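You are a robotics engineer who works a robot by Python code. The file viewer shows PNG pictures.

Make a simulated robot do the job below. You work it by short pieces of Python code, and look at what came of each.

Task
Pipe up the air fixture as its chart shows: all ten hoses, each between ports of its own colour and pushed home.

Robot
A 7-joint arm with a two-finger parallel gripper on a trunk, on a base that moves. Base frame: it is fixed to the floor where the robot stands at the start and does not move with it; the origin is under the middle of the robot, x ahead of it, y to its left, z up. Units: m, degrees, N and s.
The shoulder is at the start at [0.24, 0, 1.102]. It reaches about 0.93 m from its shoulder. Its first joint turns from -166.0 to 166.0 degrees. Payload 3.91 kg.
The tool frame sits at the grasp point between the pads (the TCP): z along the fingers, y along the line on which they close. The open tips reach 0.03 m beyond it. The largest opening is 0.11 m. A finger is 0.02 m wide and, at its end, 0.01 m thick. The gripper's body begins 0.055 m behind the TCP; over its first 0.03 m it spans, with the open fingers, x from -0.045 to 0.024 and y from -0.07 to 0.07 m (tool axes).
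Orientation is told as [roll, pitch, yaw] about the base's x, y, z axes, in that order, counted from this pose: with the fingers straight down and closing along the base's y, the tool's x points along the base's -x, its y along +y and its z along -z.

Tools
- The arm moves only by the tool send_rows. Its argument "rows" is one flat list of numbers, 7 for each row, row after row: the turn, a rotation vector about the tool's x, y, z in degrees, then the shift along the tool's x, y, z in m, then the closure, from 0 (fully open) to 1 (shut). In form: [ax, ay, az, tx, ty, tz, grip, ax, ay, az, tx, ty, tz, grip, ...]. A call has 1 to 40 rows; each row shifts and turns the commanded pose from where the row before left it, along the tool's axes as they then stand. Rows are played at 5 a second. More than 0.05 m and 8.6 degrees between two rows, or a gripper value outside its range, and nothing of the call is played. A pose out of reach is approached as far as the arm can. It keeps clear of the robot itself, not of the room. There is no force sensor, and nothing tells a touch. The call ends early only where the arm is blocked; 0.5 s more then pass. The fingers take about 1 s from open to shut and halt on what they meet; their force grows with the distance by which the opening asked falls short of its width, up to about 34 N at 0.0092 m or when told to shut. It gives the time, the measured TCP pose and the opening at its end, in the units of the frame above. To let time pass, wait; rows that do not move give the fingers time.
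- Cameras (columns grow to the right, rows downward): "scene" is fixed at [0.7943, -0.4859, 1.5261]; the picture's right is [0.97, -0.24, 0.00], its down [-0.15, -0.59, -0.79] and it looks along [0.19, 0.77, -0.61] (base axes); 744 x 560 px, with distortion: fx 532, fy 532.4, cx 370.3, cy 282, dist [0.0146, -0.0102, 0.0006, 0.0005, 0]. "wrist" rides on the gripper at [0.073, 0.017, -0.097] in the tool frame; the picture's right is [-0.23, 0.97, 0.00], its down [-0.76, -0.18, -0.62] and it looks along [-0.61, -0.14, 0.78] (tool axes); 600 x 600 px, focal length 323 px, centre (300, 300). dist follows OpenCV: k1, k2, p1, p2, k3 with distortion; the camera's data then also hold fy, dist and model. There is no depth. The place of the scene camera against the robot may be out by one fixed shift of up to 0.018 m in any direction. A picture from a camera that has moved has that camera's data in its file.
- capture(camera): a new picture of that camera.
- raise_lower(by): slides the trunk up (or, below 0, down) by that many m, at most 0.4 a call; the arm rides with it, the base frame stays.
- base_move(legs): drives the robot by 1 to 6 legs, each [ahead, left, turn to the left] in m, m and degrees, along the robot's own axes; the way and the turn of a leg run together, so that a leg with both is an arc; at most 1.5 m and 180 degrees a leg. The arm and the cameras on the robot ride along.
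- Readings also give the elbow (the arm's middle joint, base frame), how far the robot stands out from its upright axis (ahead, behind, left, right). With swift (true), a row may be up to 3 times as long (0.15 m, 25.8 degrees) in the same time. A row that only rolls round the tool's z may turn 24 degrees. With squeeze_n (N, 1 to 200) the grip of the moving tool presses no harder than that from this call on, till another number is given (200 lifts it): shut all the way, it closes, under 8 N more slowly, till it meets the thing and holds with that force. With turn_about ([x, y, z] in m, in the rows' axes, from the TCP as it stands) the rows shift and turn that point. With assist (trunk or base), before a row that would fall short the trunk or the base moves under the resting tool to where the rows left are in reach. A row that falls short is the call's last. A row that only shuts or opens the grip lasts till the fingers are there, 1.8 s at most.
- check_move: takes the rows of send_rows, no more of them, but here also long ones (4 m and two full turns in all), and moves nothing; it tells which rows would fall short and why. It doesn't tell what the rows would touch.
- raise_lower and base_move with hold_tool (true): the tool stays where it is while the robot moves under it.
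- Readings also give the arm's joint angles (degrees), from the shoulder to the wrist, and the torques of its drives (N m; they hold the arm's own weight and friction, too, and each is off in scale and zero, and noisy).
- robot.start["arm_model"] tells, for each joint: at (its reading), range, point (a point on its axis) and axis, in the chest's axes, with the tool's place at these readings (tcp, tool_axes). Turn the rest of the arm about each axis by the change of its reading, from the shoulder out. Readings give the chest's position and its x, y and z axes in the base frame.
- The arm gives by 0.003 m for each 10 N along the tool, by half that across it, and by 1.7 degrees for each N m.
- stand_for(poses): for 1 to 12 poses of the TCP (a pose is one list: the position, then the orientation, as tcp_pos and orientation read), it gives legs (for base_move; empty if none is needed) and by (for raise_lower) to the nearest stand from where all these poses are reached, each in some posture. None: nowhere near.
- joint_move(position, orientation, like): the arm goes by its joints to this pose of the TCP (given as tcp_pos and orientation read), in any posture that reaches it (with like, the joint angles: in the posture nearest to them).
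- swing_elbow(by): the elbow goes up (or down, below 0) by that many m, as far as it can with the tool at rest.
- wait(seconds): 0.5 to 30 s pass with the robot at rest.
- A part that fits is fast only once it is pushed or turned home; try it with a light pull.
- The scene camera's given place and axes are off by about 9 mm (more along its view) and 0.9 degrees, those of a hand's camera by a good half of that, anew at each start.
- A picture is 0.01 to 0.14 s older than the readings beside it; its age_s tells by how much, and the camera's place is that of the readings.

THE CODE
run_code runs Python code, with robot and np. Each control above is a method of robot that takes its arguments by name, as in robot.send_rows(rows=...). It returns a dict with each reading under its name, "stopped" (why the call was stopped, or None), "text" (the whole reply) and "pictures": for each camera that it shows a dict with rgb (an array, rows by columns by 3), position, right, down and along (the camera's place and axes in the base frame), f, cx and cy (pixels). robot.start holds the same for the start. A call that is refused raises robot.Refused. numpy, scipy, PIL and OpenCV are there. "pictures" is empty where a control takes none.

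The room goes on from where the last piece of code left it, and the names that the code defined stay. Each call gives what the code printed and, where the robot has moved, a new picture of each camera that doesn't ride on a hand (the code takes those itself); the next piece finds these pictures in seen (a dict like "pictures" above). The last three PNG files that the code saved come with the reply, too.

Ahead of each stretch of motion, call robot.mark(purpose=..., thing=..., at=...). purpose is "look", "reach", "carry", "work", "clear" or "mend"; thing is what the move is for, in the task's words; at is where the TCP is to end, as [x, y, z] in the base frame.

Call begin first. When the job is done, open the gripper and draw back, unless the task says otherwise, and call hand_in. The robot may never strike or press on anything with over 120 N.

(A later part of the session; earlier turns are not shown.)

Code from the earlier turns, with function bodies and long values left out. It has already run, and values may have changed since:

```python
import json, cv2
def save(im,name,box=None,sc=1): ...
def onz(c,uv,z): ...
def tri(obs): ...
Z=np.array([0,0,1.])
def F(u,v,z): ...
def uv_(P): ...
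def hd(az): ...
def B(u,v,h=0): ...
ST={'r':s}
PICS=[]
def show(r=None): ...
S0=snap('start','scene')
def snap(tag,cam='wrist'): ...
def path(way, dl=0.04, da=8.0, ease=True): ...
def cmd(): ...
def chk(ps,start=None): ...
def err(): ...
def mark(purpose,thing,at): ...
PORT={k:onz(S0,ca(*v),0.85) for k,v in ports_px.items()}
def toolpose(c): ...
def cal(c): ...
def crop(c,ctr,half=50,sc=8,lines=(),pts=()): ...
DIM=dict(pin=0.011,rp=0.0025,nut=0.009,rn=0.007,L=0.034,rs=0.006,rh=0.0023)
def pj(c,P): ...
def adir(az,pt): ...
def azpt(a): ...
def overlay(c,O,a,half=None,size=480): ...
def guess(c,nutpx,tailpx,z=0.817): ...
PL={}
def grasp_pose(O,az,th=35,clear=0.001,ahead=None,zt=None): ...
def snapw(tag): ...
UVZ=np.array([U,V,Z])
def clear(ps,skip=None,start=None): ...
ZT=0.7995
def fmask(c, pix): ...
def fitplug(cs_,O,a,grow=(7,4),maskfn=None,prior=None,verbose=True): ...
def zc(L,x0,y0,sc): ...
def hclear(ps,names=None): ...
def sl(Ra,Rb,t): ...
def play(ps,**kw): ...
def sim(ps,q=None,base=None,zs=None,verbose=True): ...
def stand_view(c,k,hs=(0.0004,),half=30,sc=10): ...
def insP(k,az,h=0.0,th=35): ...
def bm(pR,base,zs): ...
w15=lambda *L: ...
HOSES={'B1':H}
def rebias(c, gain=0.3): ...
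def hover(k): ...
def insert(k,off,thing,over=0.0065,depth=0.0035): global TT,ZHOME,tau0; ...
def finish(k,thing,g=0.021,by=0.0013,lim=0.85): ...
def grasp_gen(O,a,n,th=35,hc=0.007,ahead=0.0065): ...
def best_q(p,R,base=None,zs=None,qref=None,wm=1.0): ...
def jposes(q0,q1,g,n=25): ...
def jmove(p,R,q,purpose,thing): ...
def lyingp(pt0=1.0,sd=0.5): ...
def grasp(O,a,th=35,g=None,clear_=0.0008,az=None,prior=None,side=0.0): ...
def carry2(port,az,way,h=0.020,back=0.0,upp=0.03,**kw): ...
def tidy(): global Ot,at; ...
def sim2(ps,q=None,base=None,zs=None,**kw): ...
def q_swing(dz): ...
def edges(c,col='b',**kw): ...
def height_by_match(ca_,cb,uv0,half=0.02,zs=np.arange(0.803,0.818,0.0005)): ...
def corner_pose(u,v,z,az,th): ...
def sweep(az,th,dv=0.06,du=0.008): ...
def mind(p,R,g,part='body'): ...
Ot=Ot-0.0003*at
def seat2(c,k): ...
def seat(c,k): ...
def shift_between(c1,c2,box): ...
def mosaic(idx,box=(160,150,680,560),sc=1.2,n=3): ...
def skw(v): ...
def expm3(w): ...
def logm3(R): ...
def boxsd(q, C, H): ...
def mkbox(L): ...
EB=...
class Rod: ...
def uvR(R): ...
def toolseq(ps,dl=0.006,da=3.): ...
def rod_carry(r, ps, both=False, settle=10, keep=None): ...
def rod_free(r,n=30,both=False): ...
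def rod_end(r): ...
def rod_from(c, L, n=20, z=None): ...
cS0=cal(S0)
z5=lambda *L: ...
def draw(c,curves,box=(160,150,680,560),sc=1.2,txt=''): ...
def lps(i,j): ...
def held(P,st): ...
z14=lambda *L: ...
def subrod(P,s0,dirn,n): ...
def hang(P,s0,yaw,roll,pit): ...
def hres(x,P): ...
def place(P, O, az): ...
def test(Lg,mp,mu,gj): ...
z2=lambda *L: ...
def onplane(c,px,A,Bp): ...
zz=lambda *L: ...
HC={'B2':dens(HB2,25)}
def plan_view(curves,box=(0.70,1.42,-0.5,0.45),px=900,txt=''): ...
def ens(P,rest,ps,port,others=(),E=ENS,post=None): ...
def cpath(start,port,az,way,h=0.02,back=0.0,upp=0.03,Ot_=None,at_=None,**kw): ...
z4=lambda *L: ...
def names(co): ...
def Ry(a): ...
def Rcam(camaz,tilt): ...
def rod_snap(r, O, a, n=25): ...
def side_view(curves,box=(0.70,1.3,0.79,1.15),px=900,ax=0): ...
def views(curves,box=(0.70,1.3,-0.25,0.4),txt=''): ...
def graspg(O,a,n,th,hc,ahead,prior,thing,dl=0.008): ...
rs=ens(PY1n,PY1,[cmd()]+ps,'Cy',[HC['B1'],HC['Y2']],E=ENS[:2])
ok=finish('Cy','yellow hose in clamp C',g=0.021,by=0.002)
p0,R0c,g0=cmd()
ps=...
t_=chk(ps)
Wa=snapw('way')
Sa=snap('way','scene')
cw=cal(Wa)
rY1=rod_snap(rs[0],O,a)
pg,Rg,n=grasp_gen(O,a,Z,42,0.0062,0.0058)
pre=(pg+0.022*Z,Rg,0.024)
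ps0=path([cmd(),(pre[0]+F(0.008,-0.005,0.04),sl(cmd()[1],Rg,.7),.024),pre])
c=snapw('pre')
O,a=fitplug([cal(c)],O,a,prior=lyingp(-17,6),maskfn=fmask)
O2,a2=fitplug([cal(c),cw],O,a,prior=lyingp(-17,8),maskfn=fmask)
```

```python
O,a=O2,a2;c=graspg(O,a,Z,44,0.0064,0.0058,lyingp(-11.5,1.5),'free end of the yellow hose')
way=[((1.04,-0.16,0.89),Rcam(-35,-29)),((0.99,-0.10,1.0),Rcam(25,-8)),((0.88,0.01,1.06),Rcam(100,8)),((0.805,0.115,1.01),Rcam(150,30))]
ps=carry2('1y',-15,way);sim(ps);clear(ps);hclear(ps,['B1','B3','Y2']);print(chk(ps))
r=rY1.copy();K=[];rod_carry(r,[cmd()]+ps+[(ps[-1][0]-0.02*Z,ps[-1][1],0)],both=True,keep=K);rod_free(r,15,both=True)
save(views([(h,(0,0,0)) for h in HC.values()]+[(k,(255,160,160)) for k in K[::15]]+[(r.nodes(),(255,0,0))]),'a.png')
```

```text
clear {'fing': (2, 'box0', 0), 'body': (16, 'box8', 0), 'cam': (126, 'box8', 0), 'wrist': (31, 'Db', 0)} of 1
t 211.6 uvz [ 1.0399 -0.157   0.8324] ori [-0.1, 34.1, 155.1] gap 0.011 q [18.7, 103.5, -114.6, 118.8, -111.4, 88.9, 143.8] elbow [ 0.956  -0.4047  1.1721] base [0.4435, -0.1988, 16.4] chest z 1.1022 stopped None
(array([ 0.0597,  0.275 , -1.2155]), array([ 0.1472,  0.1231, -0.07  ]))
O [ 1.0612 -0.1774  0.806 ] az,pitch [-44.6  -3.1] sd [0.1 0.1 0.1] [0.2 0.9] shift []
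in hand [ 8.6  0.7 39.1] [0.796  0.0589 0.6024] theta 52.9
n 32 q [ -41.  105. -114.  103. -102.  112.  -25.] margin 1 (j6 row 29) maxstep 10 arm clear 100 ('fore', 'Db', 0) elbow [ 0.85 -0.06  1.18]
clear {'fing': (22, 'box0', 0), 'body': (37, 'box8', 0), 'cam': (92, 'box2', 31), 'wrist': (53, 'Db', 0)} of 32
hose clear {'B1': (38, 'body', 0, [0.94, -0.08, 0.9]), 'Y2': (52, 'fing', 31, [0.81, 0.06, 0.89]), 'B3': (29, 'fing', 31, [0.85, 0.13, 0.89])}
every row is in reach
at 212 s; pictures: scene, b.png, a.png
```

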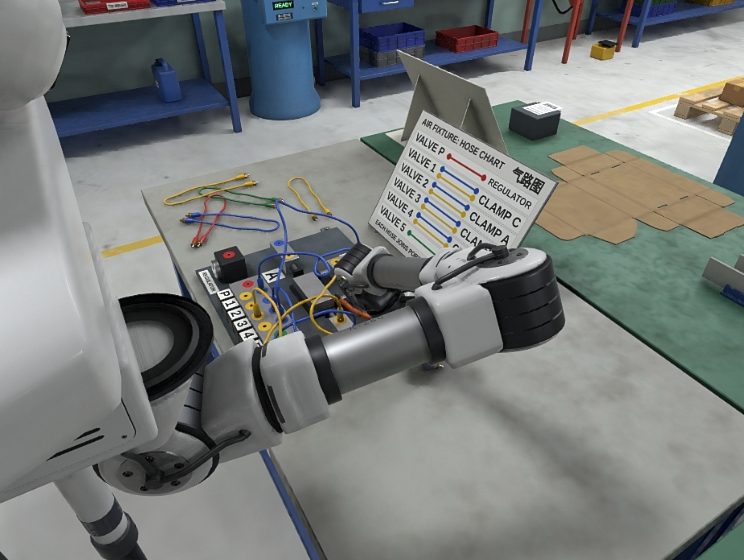

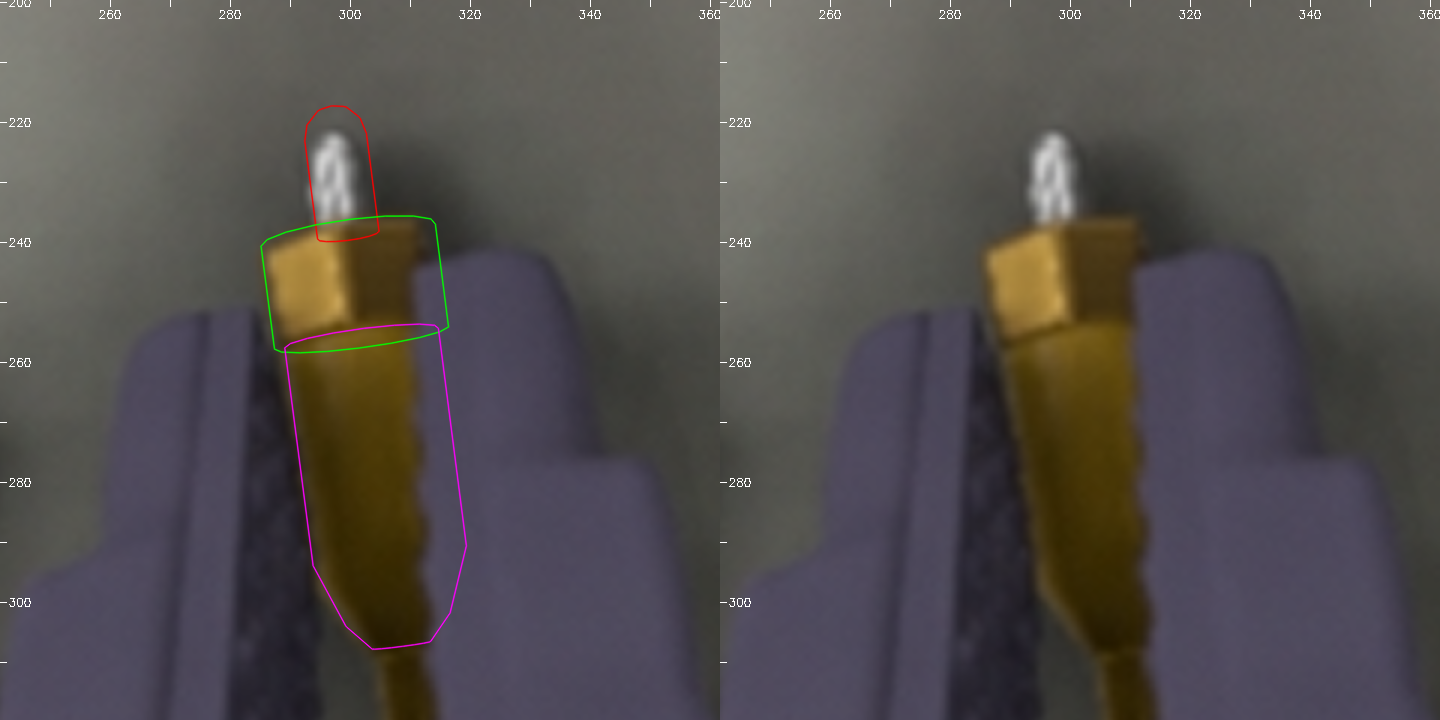

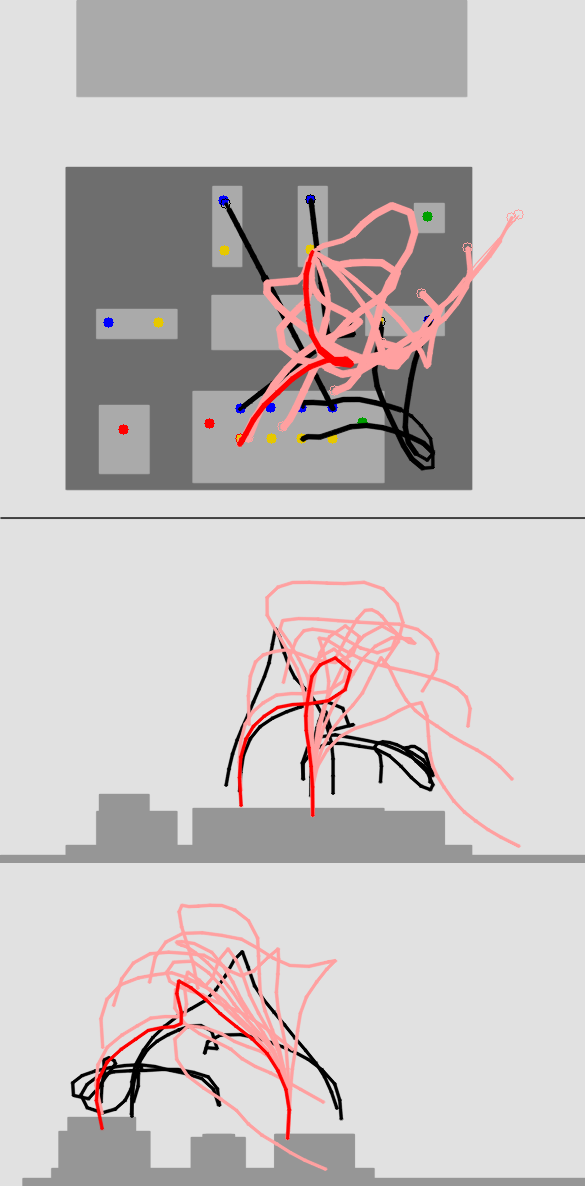

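```python
cs=c;pt_,Rt_=toolpose(cs);cc=cal(cs);T=[]
def hexlines(O,a,Rt,ph):
    y=Rt[:,1];n=np.cross(y,a);L=[];an=np.radians(ph+np.arange(7)*60);ring=0.0066*(np.outer(np.cos(an),n)+np.outer(np.sin(an),y))
    for s in(0,0.008): L.append(O-s*a+ring)
    return L
print(DIM)
for th in(42,48,54):
    a_=Rt_@np.array([np.sin(np.radians(th)),0,np.cos(np.radians(th))]);O_=pt_+Rt_@Ot
    T.append(crop(cs,(300,255),24,12,[(pj(cc,l),(255,0,0)) for l in hexlines(O_,a_,Rt_,8)]))
save(np.hstack(T),'a.png');s_=snap('shut','scene');save(crop(s_,(435,366),20,15),'b.png')
```

```text
{'pin': 0.01, 'rp': 0.0024, 'nut': 0.008, 'rn': 0.0068, 'L': 0.032, 'rs': 0.006, 'rh': 0.0023}
at 212 s; pictures: a.png, b.png
```

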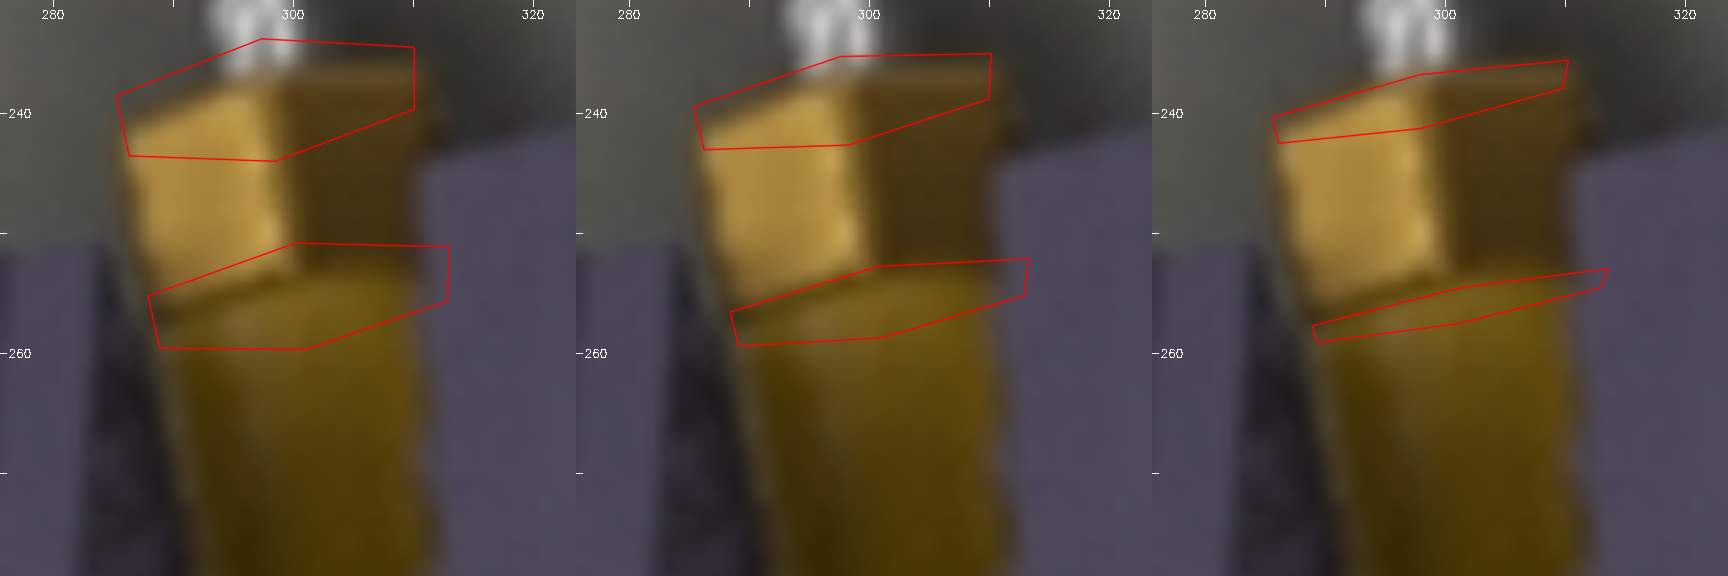

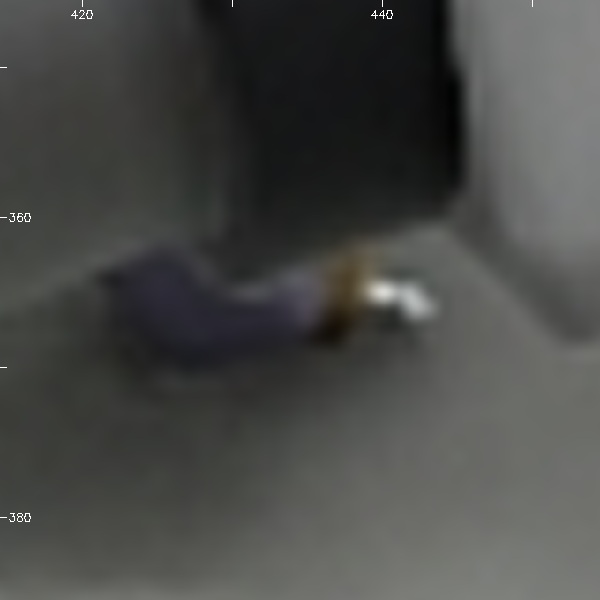

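```python
at=np.array([np.sin(np.radians(47.5)),0.003,np.cos(np.radians(47.5))]);Ot=Ot-0.0004*at+[0,0.0002,0]
ps=carry2('1y',-15,way,back=0.008);sim(ps);clear(ps);hclear(ps,['B1','B3','Y2']);assert chk(ps).startswith('every')
mark('carry','yellow hose to valve 1',ps[-1][0]);play(ps);show();print(err());c,o=hover('1y')
```

```text
n 31 q [ -38.  105. -111.  104. -101.  109.  -27.] margin 3 (j6 row 28) maxstep 10 arm clear 101 ('fore', 'Db', 0) elbow [ 0.87 -0.07  1.18]
clear {'fing': (22, '1b', 30), 'body': (37, 'box8', 0), 'cam': (95, 'box2', 30), 'wrist': (53, 'Db', 0)} of 31
hose clear {'B1': (38, 'body', 0, [0.94, -0.08, 0.9]), 'Y2': (51, 'fing', 30, [0.81, 0.06, 0.89]), 'B3': (28, 'fing', 30, [0.85, 0.13, 0.89])}
t 218.2 uvz [0.7905 0.1382 0.9039] ori [0.0, -47.6, 1.2] gap 0.0111 q [-40.8, 108.4, -115.4, 103.3, -97.4, 104.9, -25.9] elbow [ 0.8545 -0.0737  1.2049] base [0.4436, -0.1988, 16.4] chest z 1.1041 stopped None
(array([ 0.1241, -0.4079, -0.6601]), array([-0.0422, -0.0998,  0.1943]))
port 1y shift px [-1.5 -0.6] contrast 47 est-map [-0.4 -0.5 -0.4]
tip-port [ 0.7 -0.1 10.1] tilt [0.1 0.1]
at 218 s; pictures: scene, a.png
```

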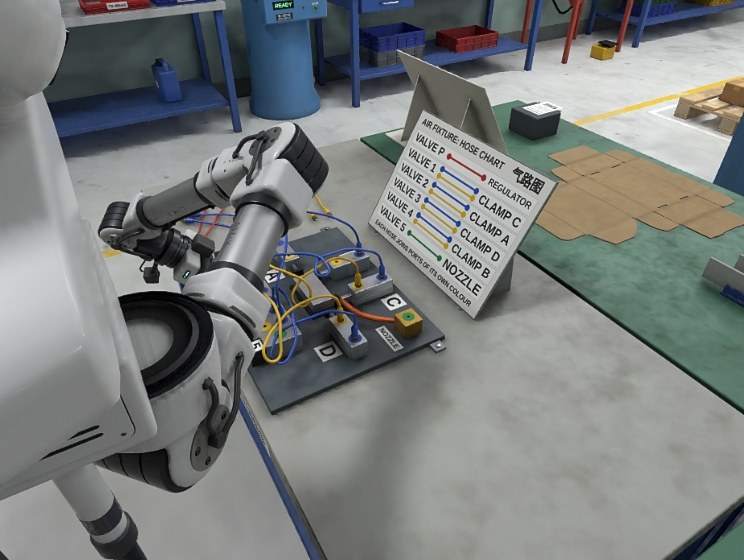

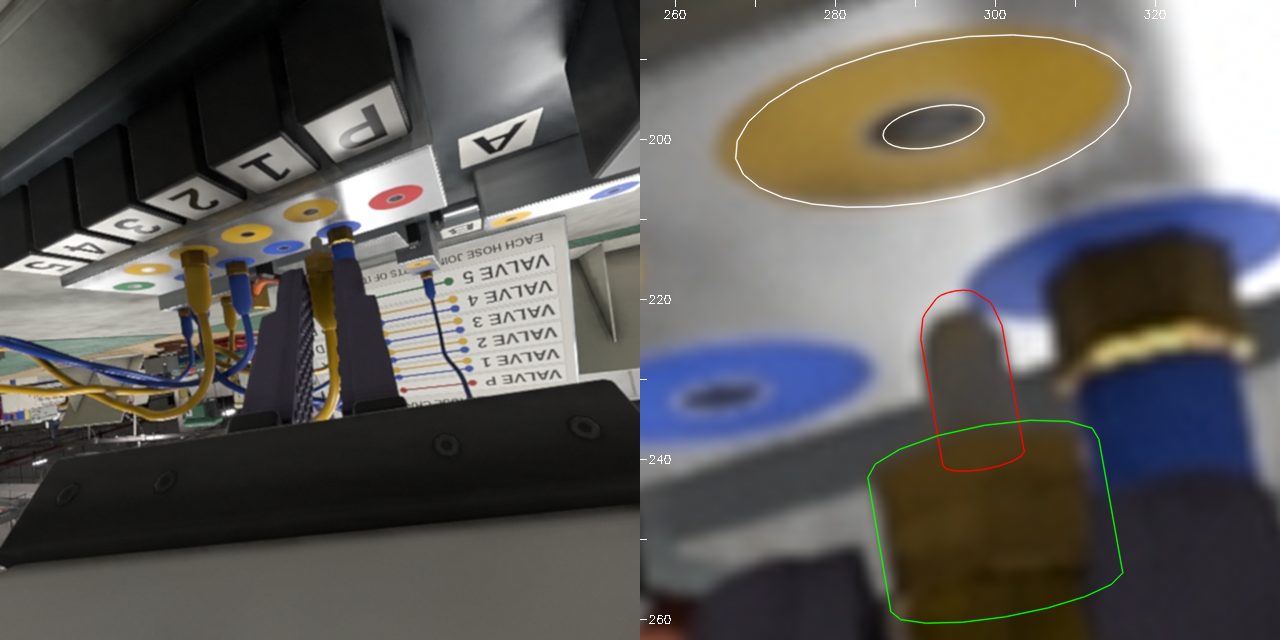

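```python
ok=insert('1y',o+0.0004*Z+0.0003*hd(-15),'yellow hose into valve 1',over=0.007);print(ok,ST.get('press'))
```

```text
enter err [ 0.3 -0.5 -0.2] force [0.9 0.4 2.5] seat 6.8 edges [-2.2, -0.9] GAP 8.35 fingers 0.0111
press err [-0.4  0.5  5.7] force [ 1.1 -1.9 14.3] seat -0.6 edges [-2.2, -1.0] GAP 1.0 fingers 0.0111
True (np.float64(-0.6), 1.0, np.float64(14.3))
at 221 s; pictures: scene, a.png
```

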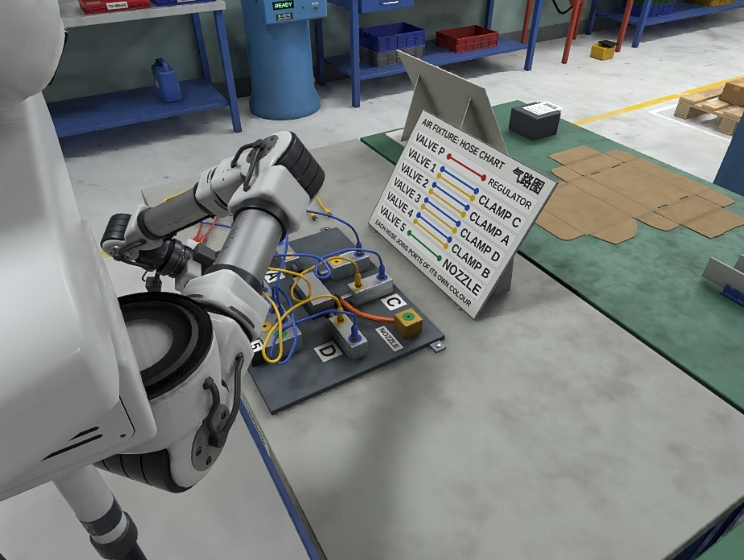

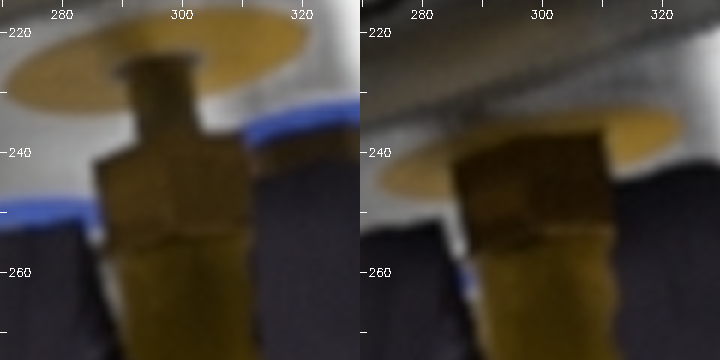

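```python
ok=finish('1y','yellow hose in valve 1',g=0.020,by=0.002);print(ok);show();c=PICS[-1];save(stand_view(c,'1y',half=30,sc=12),'b.png');save(S0['rgb'],'c.png',(150,160,350,260),9)
```

```text
pull err [ 0.   0.2 -2.3] force [ 2.1  2.1 -2. ] seat -0.5 edges [-2.2, -0.9] GAP 1.05 fingers 0.0111
open err [-2.2  0.6 -1.5] force [ 0.1  0.8 -0. ] seat 0.2 edges [-1.6, -0.3] GAP 1.15 fingers 0.0198
True
t 222.4 uvz [0.7872 0.1394 0.8844] ori [-0.4, -47.3, 1.6] gap 0.0198 q [-41.5, 106.6, -116.7, 102.7, -98.5, 104.0, -25.2] elbow [ 0.8533 -0.0629  1.1924] base [0.4435, -0.1989, 16.4] chest z 1.1029 stopped None
at 222 s; pictures: scene, a.png, b.png, c.png
```

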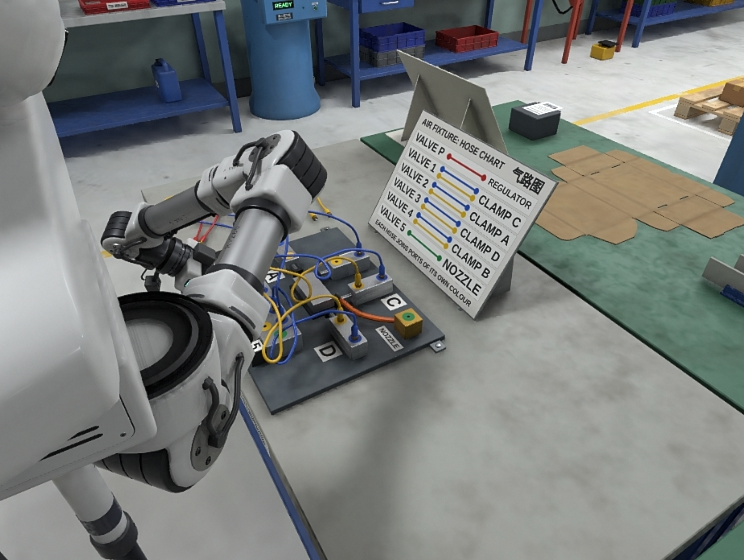

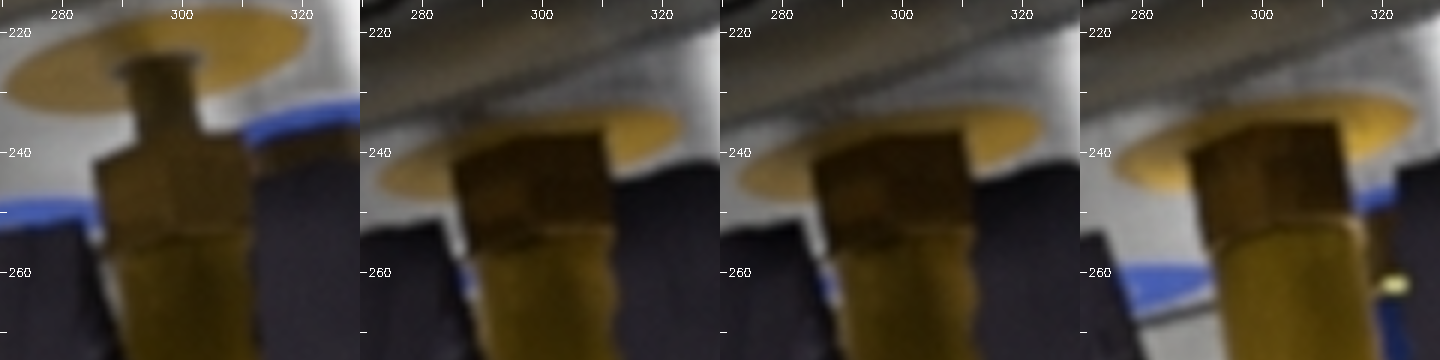

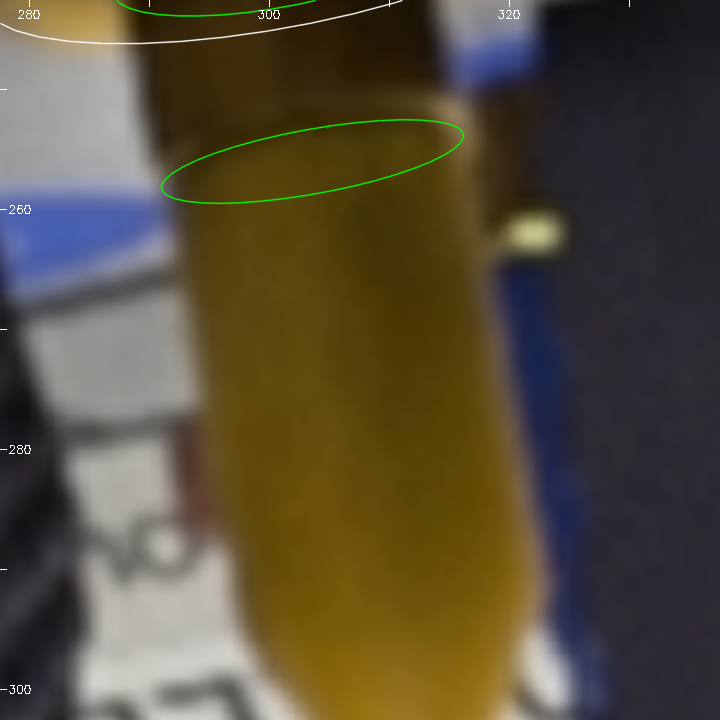

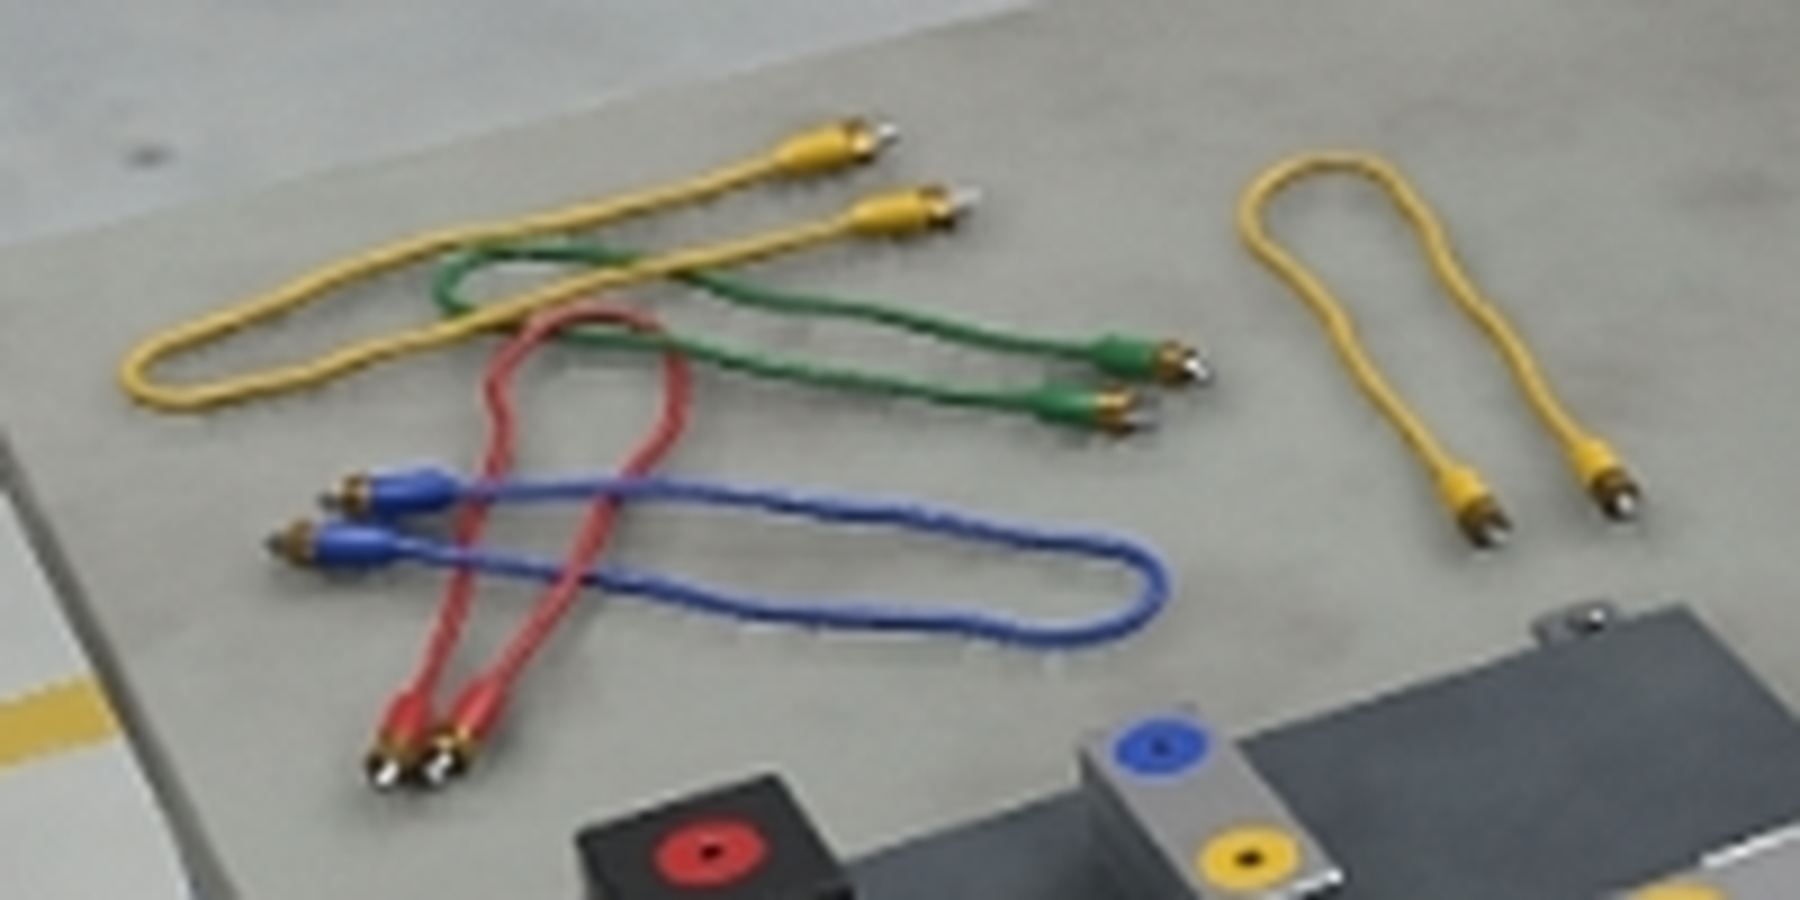

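```python
z9=lambda *L:zc(L,150,160,9);Sl=snap('left','scene')
PY3=rod_from(cS0,z9((1488,522),(1452,470),(1400,412),(1352,360),(1325,305),(1275,258),(1248,215),(1275,172),(1335,158),(1385,178),(1425,225),(1455,285),(1505,340),(1545,405),(1580,448),(1618,497)))
PY4=rod_from(cS0,z9((950,205),(850,222),(740,252),(620,280),(500,315),(380,352),(290,385),(185,402),(135,385),(150,355),(250,310),(370,262),(470,235),(600,210),(700,185),(778,163),(868,138)))
PG=rod_from(cS0,z9((1130,410),(1030,402),(920,392),(800,378),(690,350),(580,335),(490,320),(447,295),(462,265),(530,251),(620,258),(720,285),(800,303),(880,315),(980,342),(1090,352),(1185,362)))
PR=rod_from(cS0,z9((390,760),(420,690),(450,620),(470,530),(500,450),(497,385),(530,335),(600,313),(660,335),(682,385),(655,445),(610,505),(575,580),(530,645),(495,690),(445,755)))
PB4=rod_from(cS0,z9((290,545),(395,548),(520,565),(640,587),(760,612),(880,620),(970,625),(1060,640),(1130,620),(1163,585),(1120,550),(1020,538),(900,515),(780,503),(660,487),(550,490),(455,492),(345,497)))
LEFT=dict(Y3=PY3,Y4=PY4,G=PG,R=PR,B4=PB4);COL=dict(Y3=(220,180,0),Y4=(220,180,0),G=(0,150,0),R=(255,0,0),B4=(0,0,255))
for k,P in LEFT.items():
    for e,Q in(('a',P),('b',P[::-1])):
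        t=Q[0]-Q[1];PL[k+e]=(F(Q[0,0],Q[0,1],ZT+0.0066),hd(np.degrees(np.arctan2(t[1],t[0]))));print(k+e,uv_(PL[k+e][0]).round(3),round(azpt(PL[k+e][1])[0]))
save(plan_view([(P,COL[k]) for k,P in LEFT.items()],box=(0.68,1.35,-0.15,0.82),px=1400),'a.png')
print({k:v for k,v in ST['r'].items() if k not in('pictures','text')})
Pr,rs_=tri([(cal(PICS[i]),p) for i,p in[(1,z9((710,852))[0]),([j for j,p in enumerate(PICS) if p['tag']=='off' and p['cam']=='wrist'][-1],w15((835,109))[0])]]);print(uv_(Pr),rs_,uv_(PORT['R']))
```

```text
length 0.501
length 0.525
length 0.506
length 0.516
length 0.533
Y3a [1.087 0.406 0.806] -96
Y3b [1.126 0.399 0.806] -95
Y4a [1.021 0.667 0.806] -9
Y4b [1.014 0.725 0.806] 4
Ga [1.022 0.517 0.806] -39
Gb [1.047 0.536 0.806] -42
Ra [0.782 0.442 0.806] -118
Rb [0.795 0.437 0.806] -130
B4a [0.787 0.565 0.806] 147
B4b [0.807 0.584 0.806] 155
{'stopped': None, 'time_s': 222.4, 'tcp_pos': [0.7164, 0.3547, 0.8844], 'orientation': [-0.4, -47.3, 1.6], 'finger_gap': 0.0198, 'joint angles': [-41.5, 106.6, -116.7, 102.7, -98.5, 104.0, -25.2], 'joint torques': [-0.26, 23.38, 5.76, -1.95, -0.39, 0.68, 0.04], 'elbow': [0.8367, 0.1791, 1.1924], "joints allow a turn about the tool's z of": [200.0, -140.0], 'trunk travel left (down, up)': [-0.617, 0.065], 'robot x, y, heading': [0.4435, -0.1989, 16.4], 'stands out': [0.56, 0.34, 0.554, 0.34], 'chest position': [0.5799, -0.1635, 1.1029], 'chest axes': [[0.9604, 0.2788, -0.0001], [-0.2788, 0.9604, -0.0001], [0.0001, 0.0001, 1.0]]}
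[0.8246 0.269  0.8642] [array([ 0. , -0.1]), array([-0.3, -0.3])] [0.8228 0.2628 0.8663]
at 222 s; pictures: a.png
```

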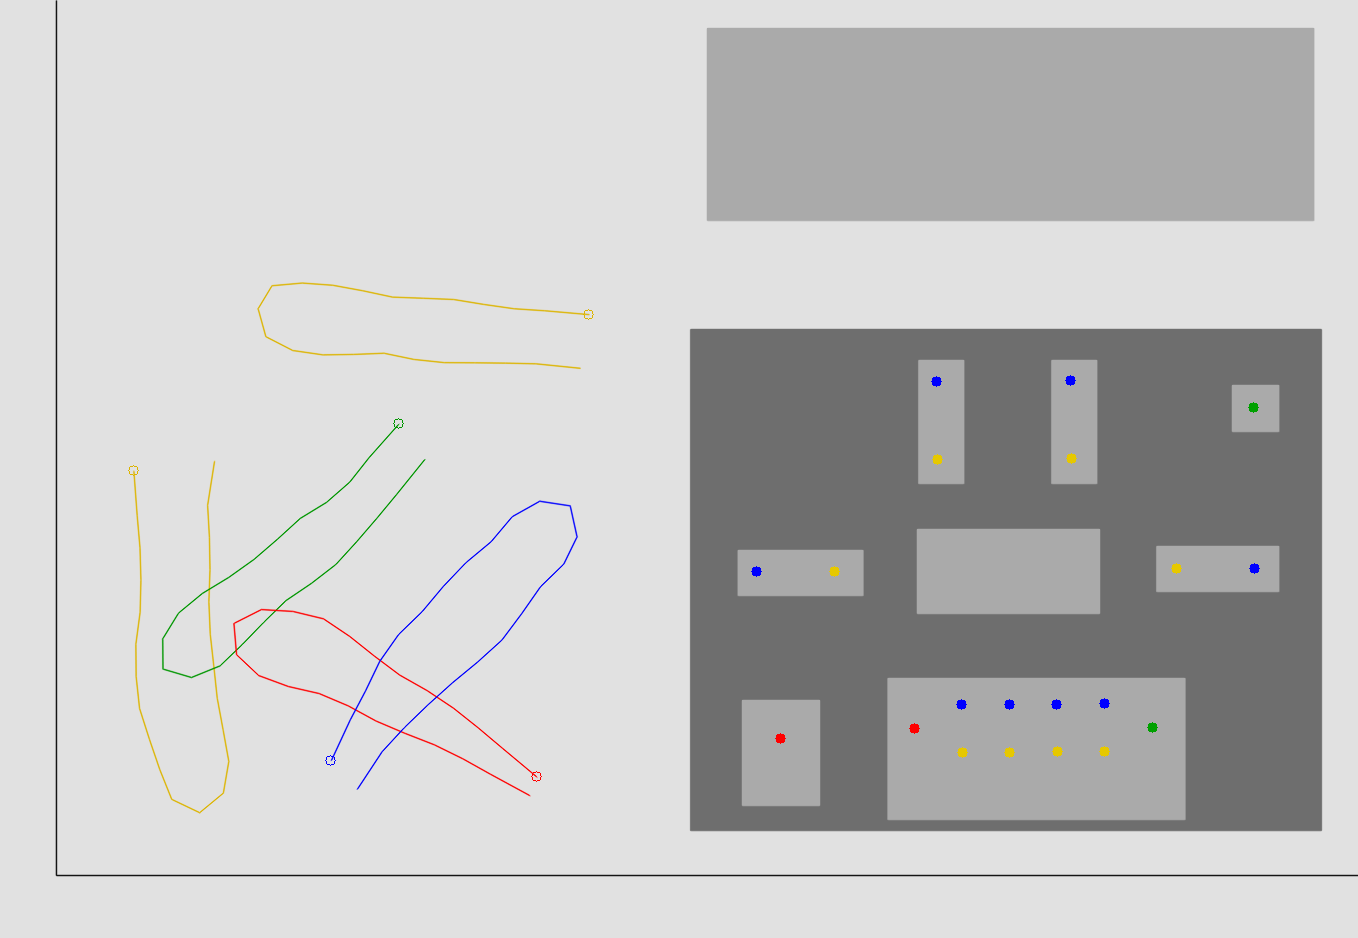

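```python
PORT['R']=Pr.copy();i3=3;EB[4-1]=(0.775,0.85,0.24,0.298,0.7,0.8642);print(EB[3])
def pk(n,th=35): O,a=PL[n];return grasp_pose(O,azpt(a)[0],th,0.0008)
tasks={'Y3a':pk('Y3a'),'Y4a':pk('Y4a'),'Ga':pk('Ga'),'B4b':pk('B4b'),'B4b50':pk('B4b',50),'Rb':pk('Rb'),'Rb50':pk('Rb',50),
 'By-90':insP('By',-90),'By-135':insP('By',-135),'Ay-135':insP('Ay',-135),'Ay-60':insP('Ay',-60),'Ab-90':insP('Ab',-90),'Ab-30':insP('Ab',-30),'R-90':insP('R',-90),'R0':insP('R',0),'P-30':insP('P',-30,th=45),'2b':insP('2b',0,th=45),'2y':insP('2y',0,th=45),'4y':insP('4y',0,th=50),'5':insP('5',10,th=50),'N90':insP('N',90),'N135':insP('N',135)}
print(' '*16,' '.join('%6s'%k for k in tasks))
for u in(0.10,0.19,0.28,0.37):
    for v in(-0.1,0.05,0.18,0.30):
        print('%.2f %5.2f     '%(u,v),' '.join('%6d'%bm(t,B(u,v),1.103) for t in tasks.values()))
```

```text
(0.775, 0.85, 0.24, 0.298, 0.7, 0.8642)
                    Y3a    Y4a     Ga    B4b  B4b50     Rb   Rb50  By-90 By-135 Ay-135  Ay-60  Ab-90  Ab-30   R-90     R0   P-30     2b     2y     4y      5    N90   N135
0.10 -0.10          -9     -9     -9     -9     -9     -9     -9     -9     -9     -9     18     -9     28     10     28     19     23     17     10     10     -9     -9
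0.10  0.05          -9     -9     -9     -9     -9     -9     -9     -9     -9     -9     22     10     27     15     25     19     13      8      5     11     -9     -9
0.10  0.18          -9     -9      0     -9      8     -9      0     20     -9      3     23     19     28     15     15     15     14      9     11     20     -9     -9
0.10  0.30          -9     27     28     16     30     -9      2     24     -9     11     24     20     31     15     13     14     23     17     24      9     -9     -9
0.19 -0.10          -9     -9     -9     -9     -9     -9     -9      8     -9     -9     19     -9     23     14     24     14      9      5     -9     -9     38     -9
0.19  0.05          -9     -9     -9     -9      7     -9      5     19      0     13     19     16     22     14     11     10     -9     -9     -9     -9     24     -9
0.19  0.18          -9     28     22     32     37      4     14     19     12     16     19     16     24     13      0      0      0     -9     -9      8     -9     -9
0.19  0.30          -9     26     21     32     35      7     14     22     13     15     21     16     22     14     -9     -9      9      5     13     11     -9     -9
0.28 -0.10          -9     -9     -9     -9     -9     -9     -9     17      9     13     17     13     19     14     19     13     -9     -9     -9     -9     41     26
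0.28  0.05          -9     -9     12     30     39      1     17     16     15     15     17     14     20     13      0     -9     -9     -9     -9     -9     35     19
0.28  0.18          -9     28     17     42     42     13     22     16     15     16     15     14     13     14     -9     -9     -9     -9     -9     -9     29     -9
0.28  0.30           8     24     18     39     40     16     21     18     16     15     15     15      6      9     -9     -9     -9     -9      5     17     -9     -9
0.37 -0.10          -9     -9     -9     -9      4     -9     -9     14     16     18     15     15     18     15     16     12     -9     -9     -9     -9     36     30
0.37  0.05          -9     15     15     48     45     11     23     14     16     18     15     14     15     15     -9     -9     -9     -9     -9     -9     37     24
0.37  0.18           5     22     16     46     42     19     24     16     15     17      7     15      0      7     -9     -9     -9     -9     -9     -9     31     18
0.37  0.30           6     19     11     34     27     22     24     16     15     16     -9     14     -9     -9     -9     -9     -9     -9      2     13     23     -9
at 222 s; pictures: none, as the robot has not moved
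```

```python
tasks['Y3a']=pk('Y3a',42);tasks['2b']=insP('2b',0,th=40);tasks['2y']=insP('2y',0,th=40);tasks['4y']=insP('4y',0,th=45);tasks['5']=insP('5',10,th=45)
print(' '*21,' '.join('%6s'%k for k in tasks))
for zs in(1.10,1.0):
  for u,v,h in[(0.15,0.3,30),(0.2,0.3,15),(0.2,0.3,30),(0.24,0.3,15),(0.24,0.3,30),(0.28,0.3,45),(0.34,0.3,60),(0.22,0.3,0),(0.15,0.3,0)]:
        print('%.2f %.2f %5.2f %3d  '%(zs,u,v,h),' '.join('%6d'%bm(t,B(u,v,h),zs) for t in tasks.values()))
```

```text
Y3a    Y4a     Ga    B4b  B4b50     Rb   Rb50  By-90 By-135 Ay-135  Ay-60  Ab-90  Ab-30   R-90     R0   P-30     2b     2y     4y      5    N90   N135
1.10 0.15  0.30  30       -9     22     27     19     29     -9      1     26     -9     14     27     21     34     16     16     18     15     14      9     27     -9     -9
1.10 0.20  0.30  15       -9     23     22     31     35      7     13     21     13     15     24     18     21     14      0      2     18     14     13     20     -9     -9
1.10 0.20  0.30  30       -9     22     23     26     32      3      7     25     -9     17     25     19     27     14      8     10     14     12      8     26     -9     -9
1.10 0.24  0.30  15       14     23     20     34     36     11     17     20     16     14     22     17     14     13     -9     -9     13      9      7     22     -9     -9
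1.10 0.24  0.30  30       15     21     22     30     34      8     12     24     15     16     24     18     19     14      2      4     12     10     10     21     -9     -9
1.10 0.28  0.30  45       16     19     22     27     31      6      9     25     11     17     28     18     21     16      6      9      2      5      8     13     -9     -9
1.10 0.34  0.30  60       18     16     22     27     30      6      7     26      8     17     25     19     20     18     -9      0      2     -9      1      6     -9     -9
1.10 0.22  0.30   0       -4     26     20     35     37     11     17     20     15     15     20     16     17     14     -9     -9      7      3     10      9     -9     -9
1.10 0.15  0.30   0       -9     26     24     27     33      2      9     22     -9     14     22     17     28     15      4      6     17     12     18      6     -9     -9
1.00 0.15  0.30  30       -9     23     22     17     22     -9      0     21     -9     10     22     13     29      9     17     17      7      6      4     21     -9     -9
1.00 0.20  0.30  15        6     24     16     26     27      4     11     15      9      8     17     11     21      7      1      1     17     13     -9     16     -9     -9
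1.00 0.20  0.30  30       -1     23     19     22     24      0      5     18     -9      9     20     11     27      8      9      9      5      3      7     23     -9     -9
1.00 0.24  0.30  15       10     22     14     29     31      7     10     14      9      6     17     10     14      6     -9     -9     13      9      0     19     -9     -9
1.00 0.24  0.30  30       13     23     16     24     27      5      9     17     10      8     19     10     20      8      3      3      3      0      9     18     -9     -9
1.00 0.28  0.30  45       14     21     17     23     25      2      7     18     10      9     22     12     22     10      7      8      1      1      3      9     -9     -9
1.00 0.34  0.30  60       15     20     17     21     24      3      4     20      8      9     22     14     20     11     -9     -9     -9     -9     -9      1     -9     -9
1.00 0.22  0.30   0        7     23     15     30     31      7     12     12      9      7     14      9     17      7     -9     -9      6      2      9      9     -9     -9
1.00 0.15  0.30   0       -9     26     19     24     26      0      7     16     -9      8     17     10     23      8      5      4     16     11     17      6     -9     -9
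at 222 s; pictures: none, as the robot has not moved
```

```python
print(robot.start['text'][:1500])
ws=[p for p in PICS if p['cam']=='wrist' and p['tag'] in('start','stand','in1','in2','moved','way','lift','laid','find','swept')]
T=[]
for p in ws[:15]:
    I=cv2.resize(p['rgb'],(380,380),interpolation=cv2.INTER_AREA);cv2.putText(I,'%d %s'%(p['i'],p['tag']),(5,20),0,0.7,(255,0,0),2);T.append(I)
while len(T)%5:T.append(T[0]*0)
save(np.vstack([np.hstack(T[i:i+5]) for i in range(0,len(T),5)]),'a.png');save(S0['rgb'],'b.png',None,2)
```

```text
time_s: 0.0
tcp_pos: [0.6459, -0.0938, 1.0722]
orientation: [0.0, 0.0, 0.1]
finger_gap: 0.1102
joint angles: [69.8, 96.5, -67.1, 113.9, -74.1, 107.9, -132.1]
joint torques: [0.08, 19.5, 6.73, -1.44, -0.25, -0.09, 0.09]
elbow: [0.3927, -0.3244, 1.1535]
trunk travel left (down, up): [-0.617, 0.065]
robot x, y, heading: [-0.0004, 0.0001, -0.1]
stands out: [0.697, 0.34, 0.34, 0.391]
chest position: [0.14, -0.0005, 1.101]
chest axes: [[1.0, 0.0, 0.0], [0.0, 1.0, 0.0], [0.0, 0.0, 1.0]]
at 222 s; pictures: a.png, b.png
```

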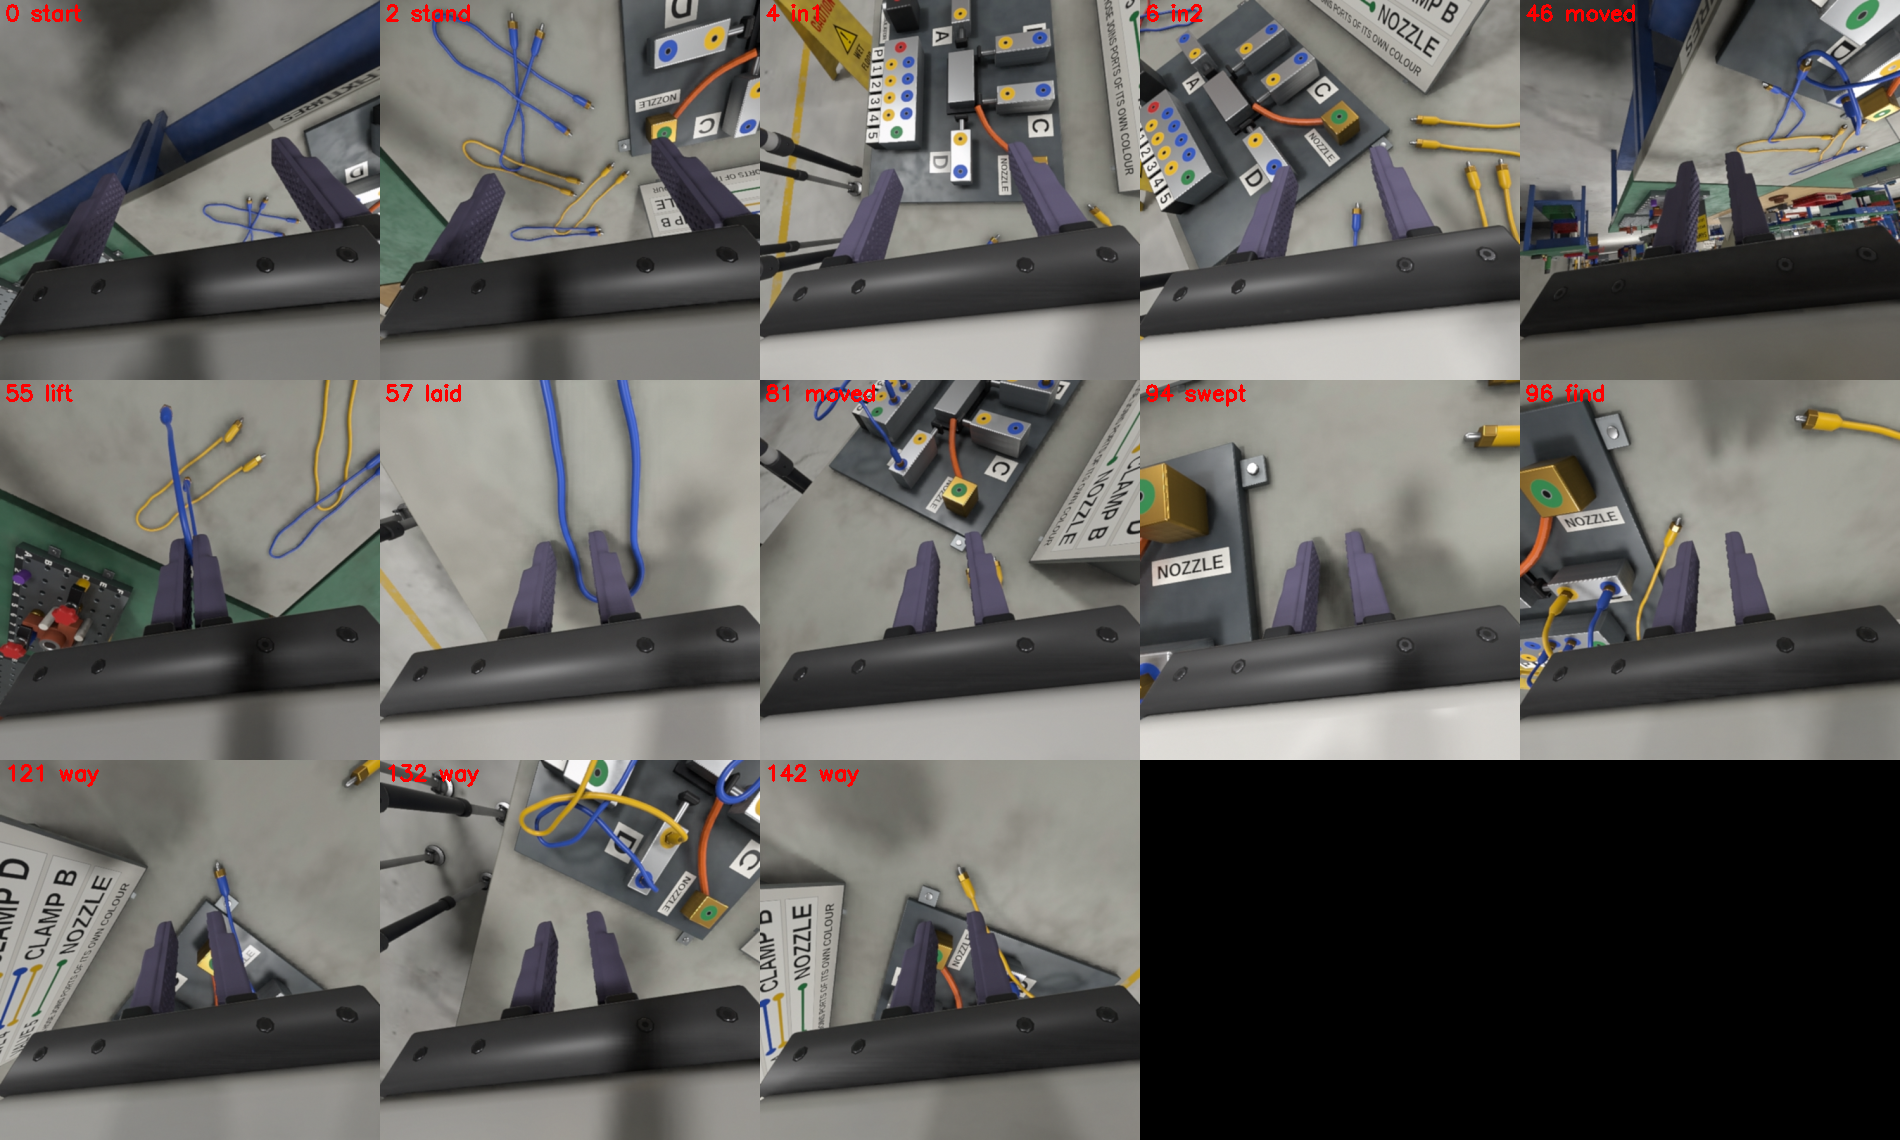

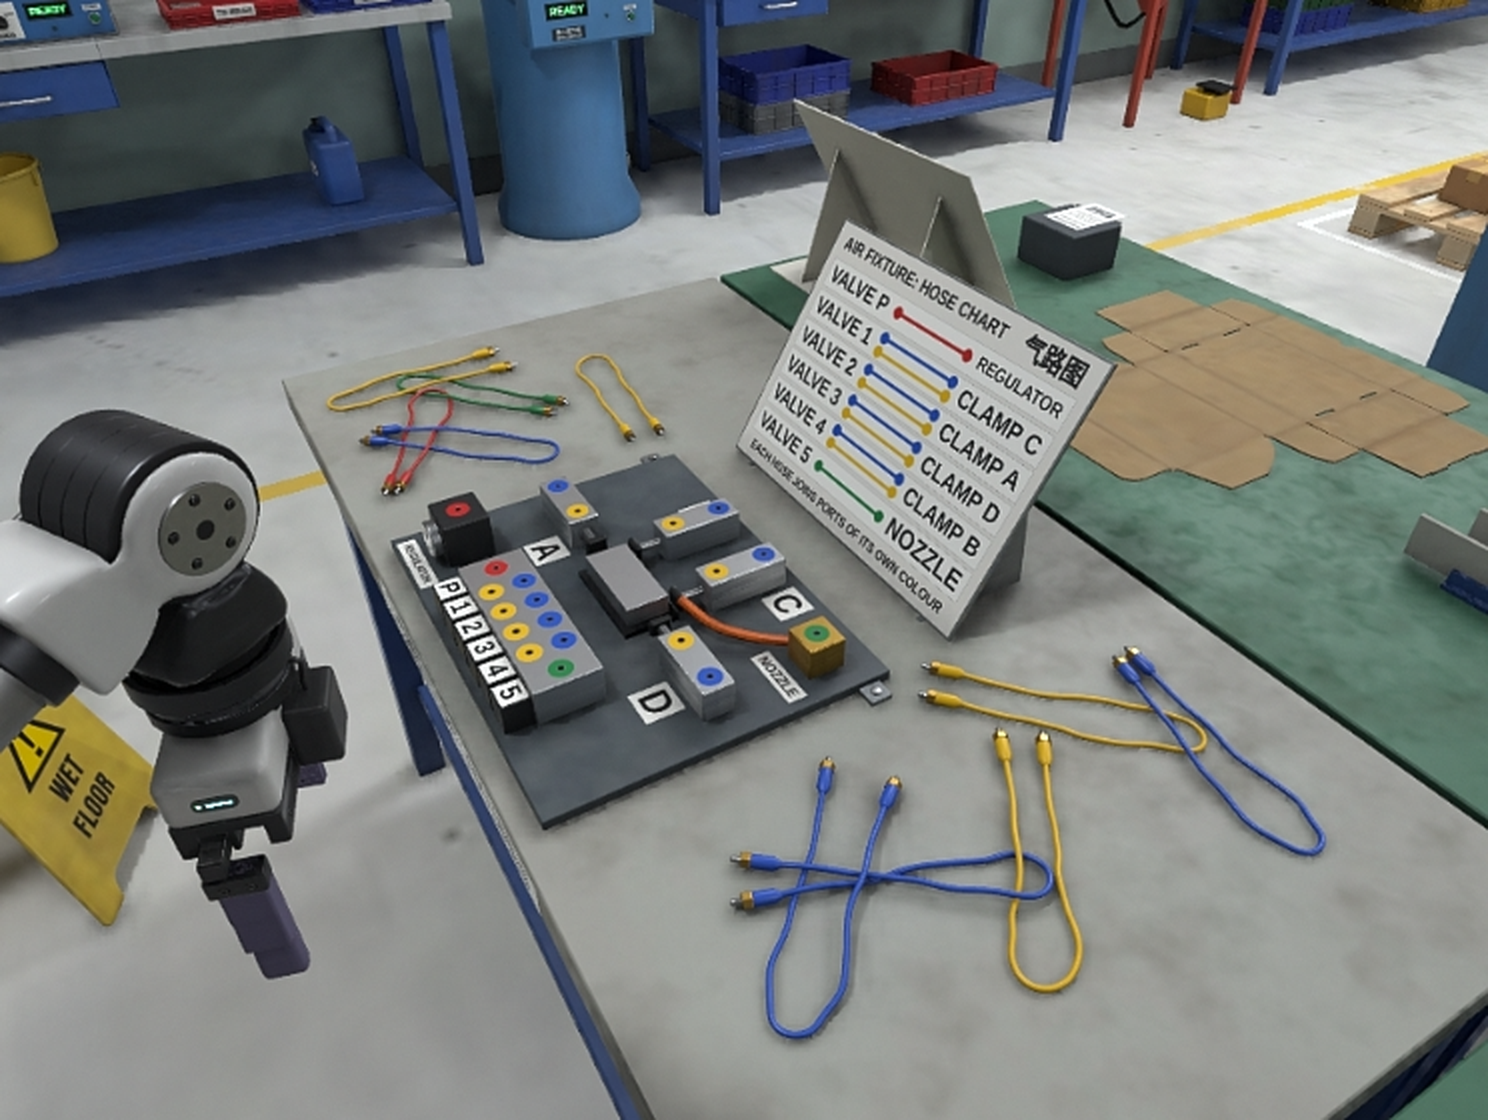

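```python
cW=cal(PICS[132]);bu=uv_(np.r_[PICS[132]['base'][:2],0])
for p in w15((150,58),(292,125),(130,225),(252,290)): q=uv_(onz(cW,p,0.02))-bu;print(q.round(3),np.hypot(*q[:2]).round(3),np.degrees(np.arctan2(q[1],q[0])).round())
for p in z2((108,924),(120,885),(158,815),(425,775)): print(uv_(onz(cS0,p,0.0)).round(3))
save(PICS[4]['rgb'],'a.png',(0,0,300,450),3)
c4=cal(PICS[4]);print(uv_(c4['position']))
```

```text
[-0.142  0.158  0.02 ] 0.213 132.0
[0.126 0.168 0.02 ] 0.21 53.0
[-0.147 -0.155  0.02 ] 0.214 -133.0
[ 0.126 -0.178  0.02 ] 0.218 -55.0
[0.23  0.687 0.   ]
[0.254 0.758 0.   ]
[0.326 0.884 0.   ]
[0.764 0.737 0.   ]
[ 0.9851 -0.1566  1.1731]
at 222 s; pictures: a.png
```

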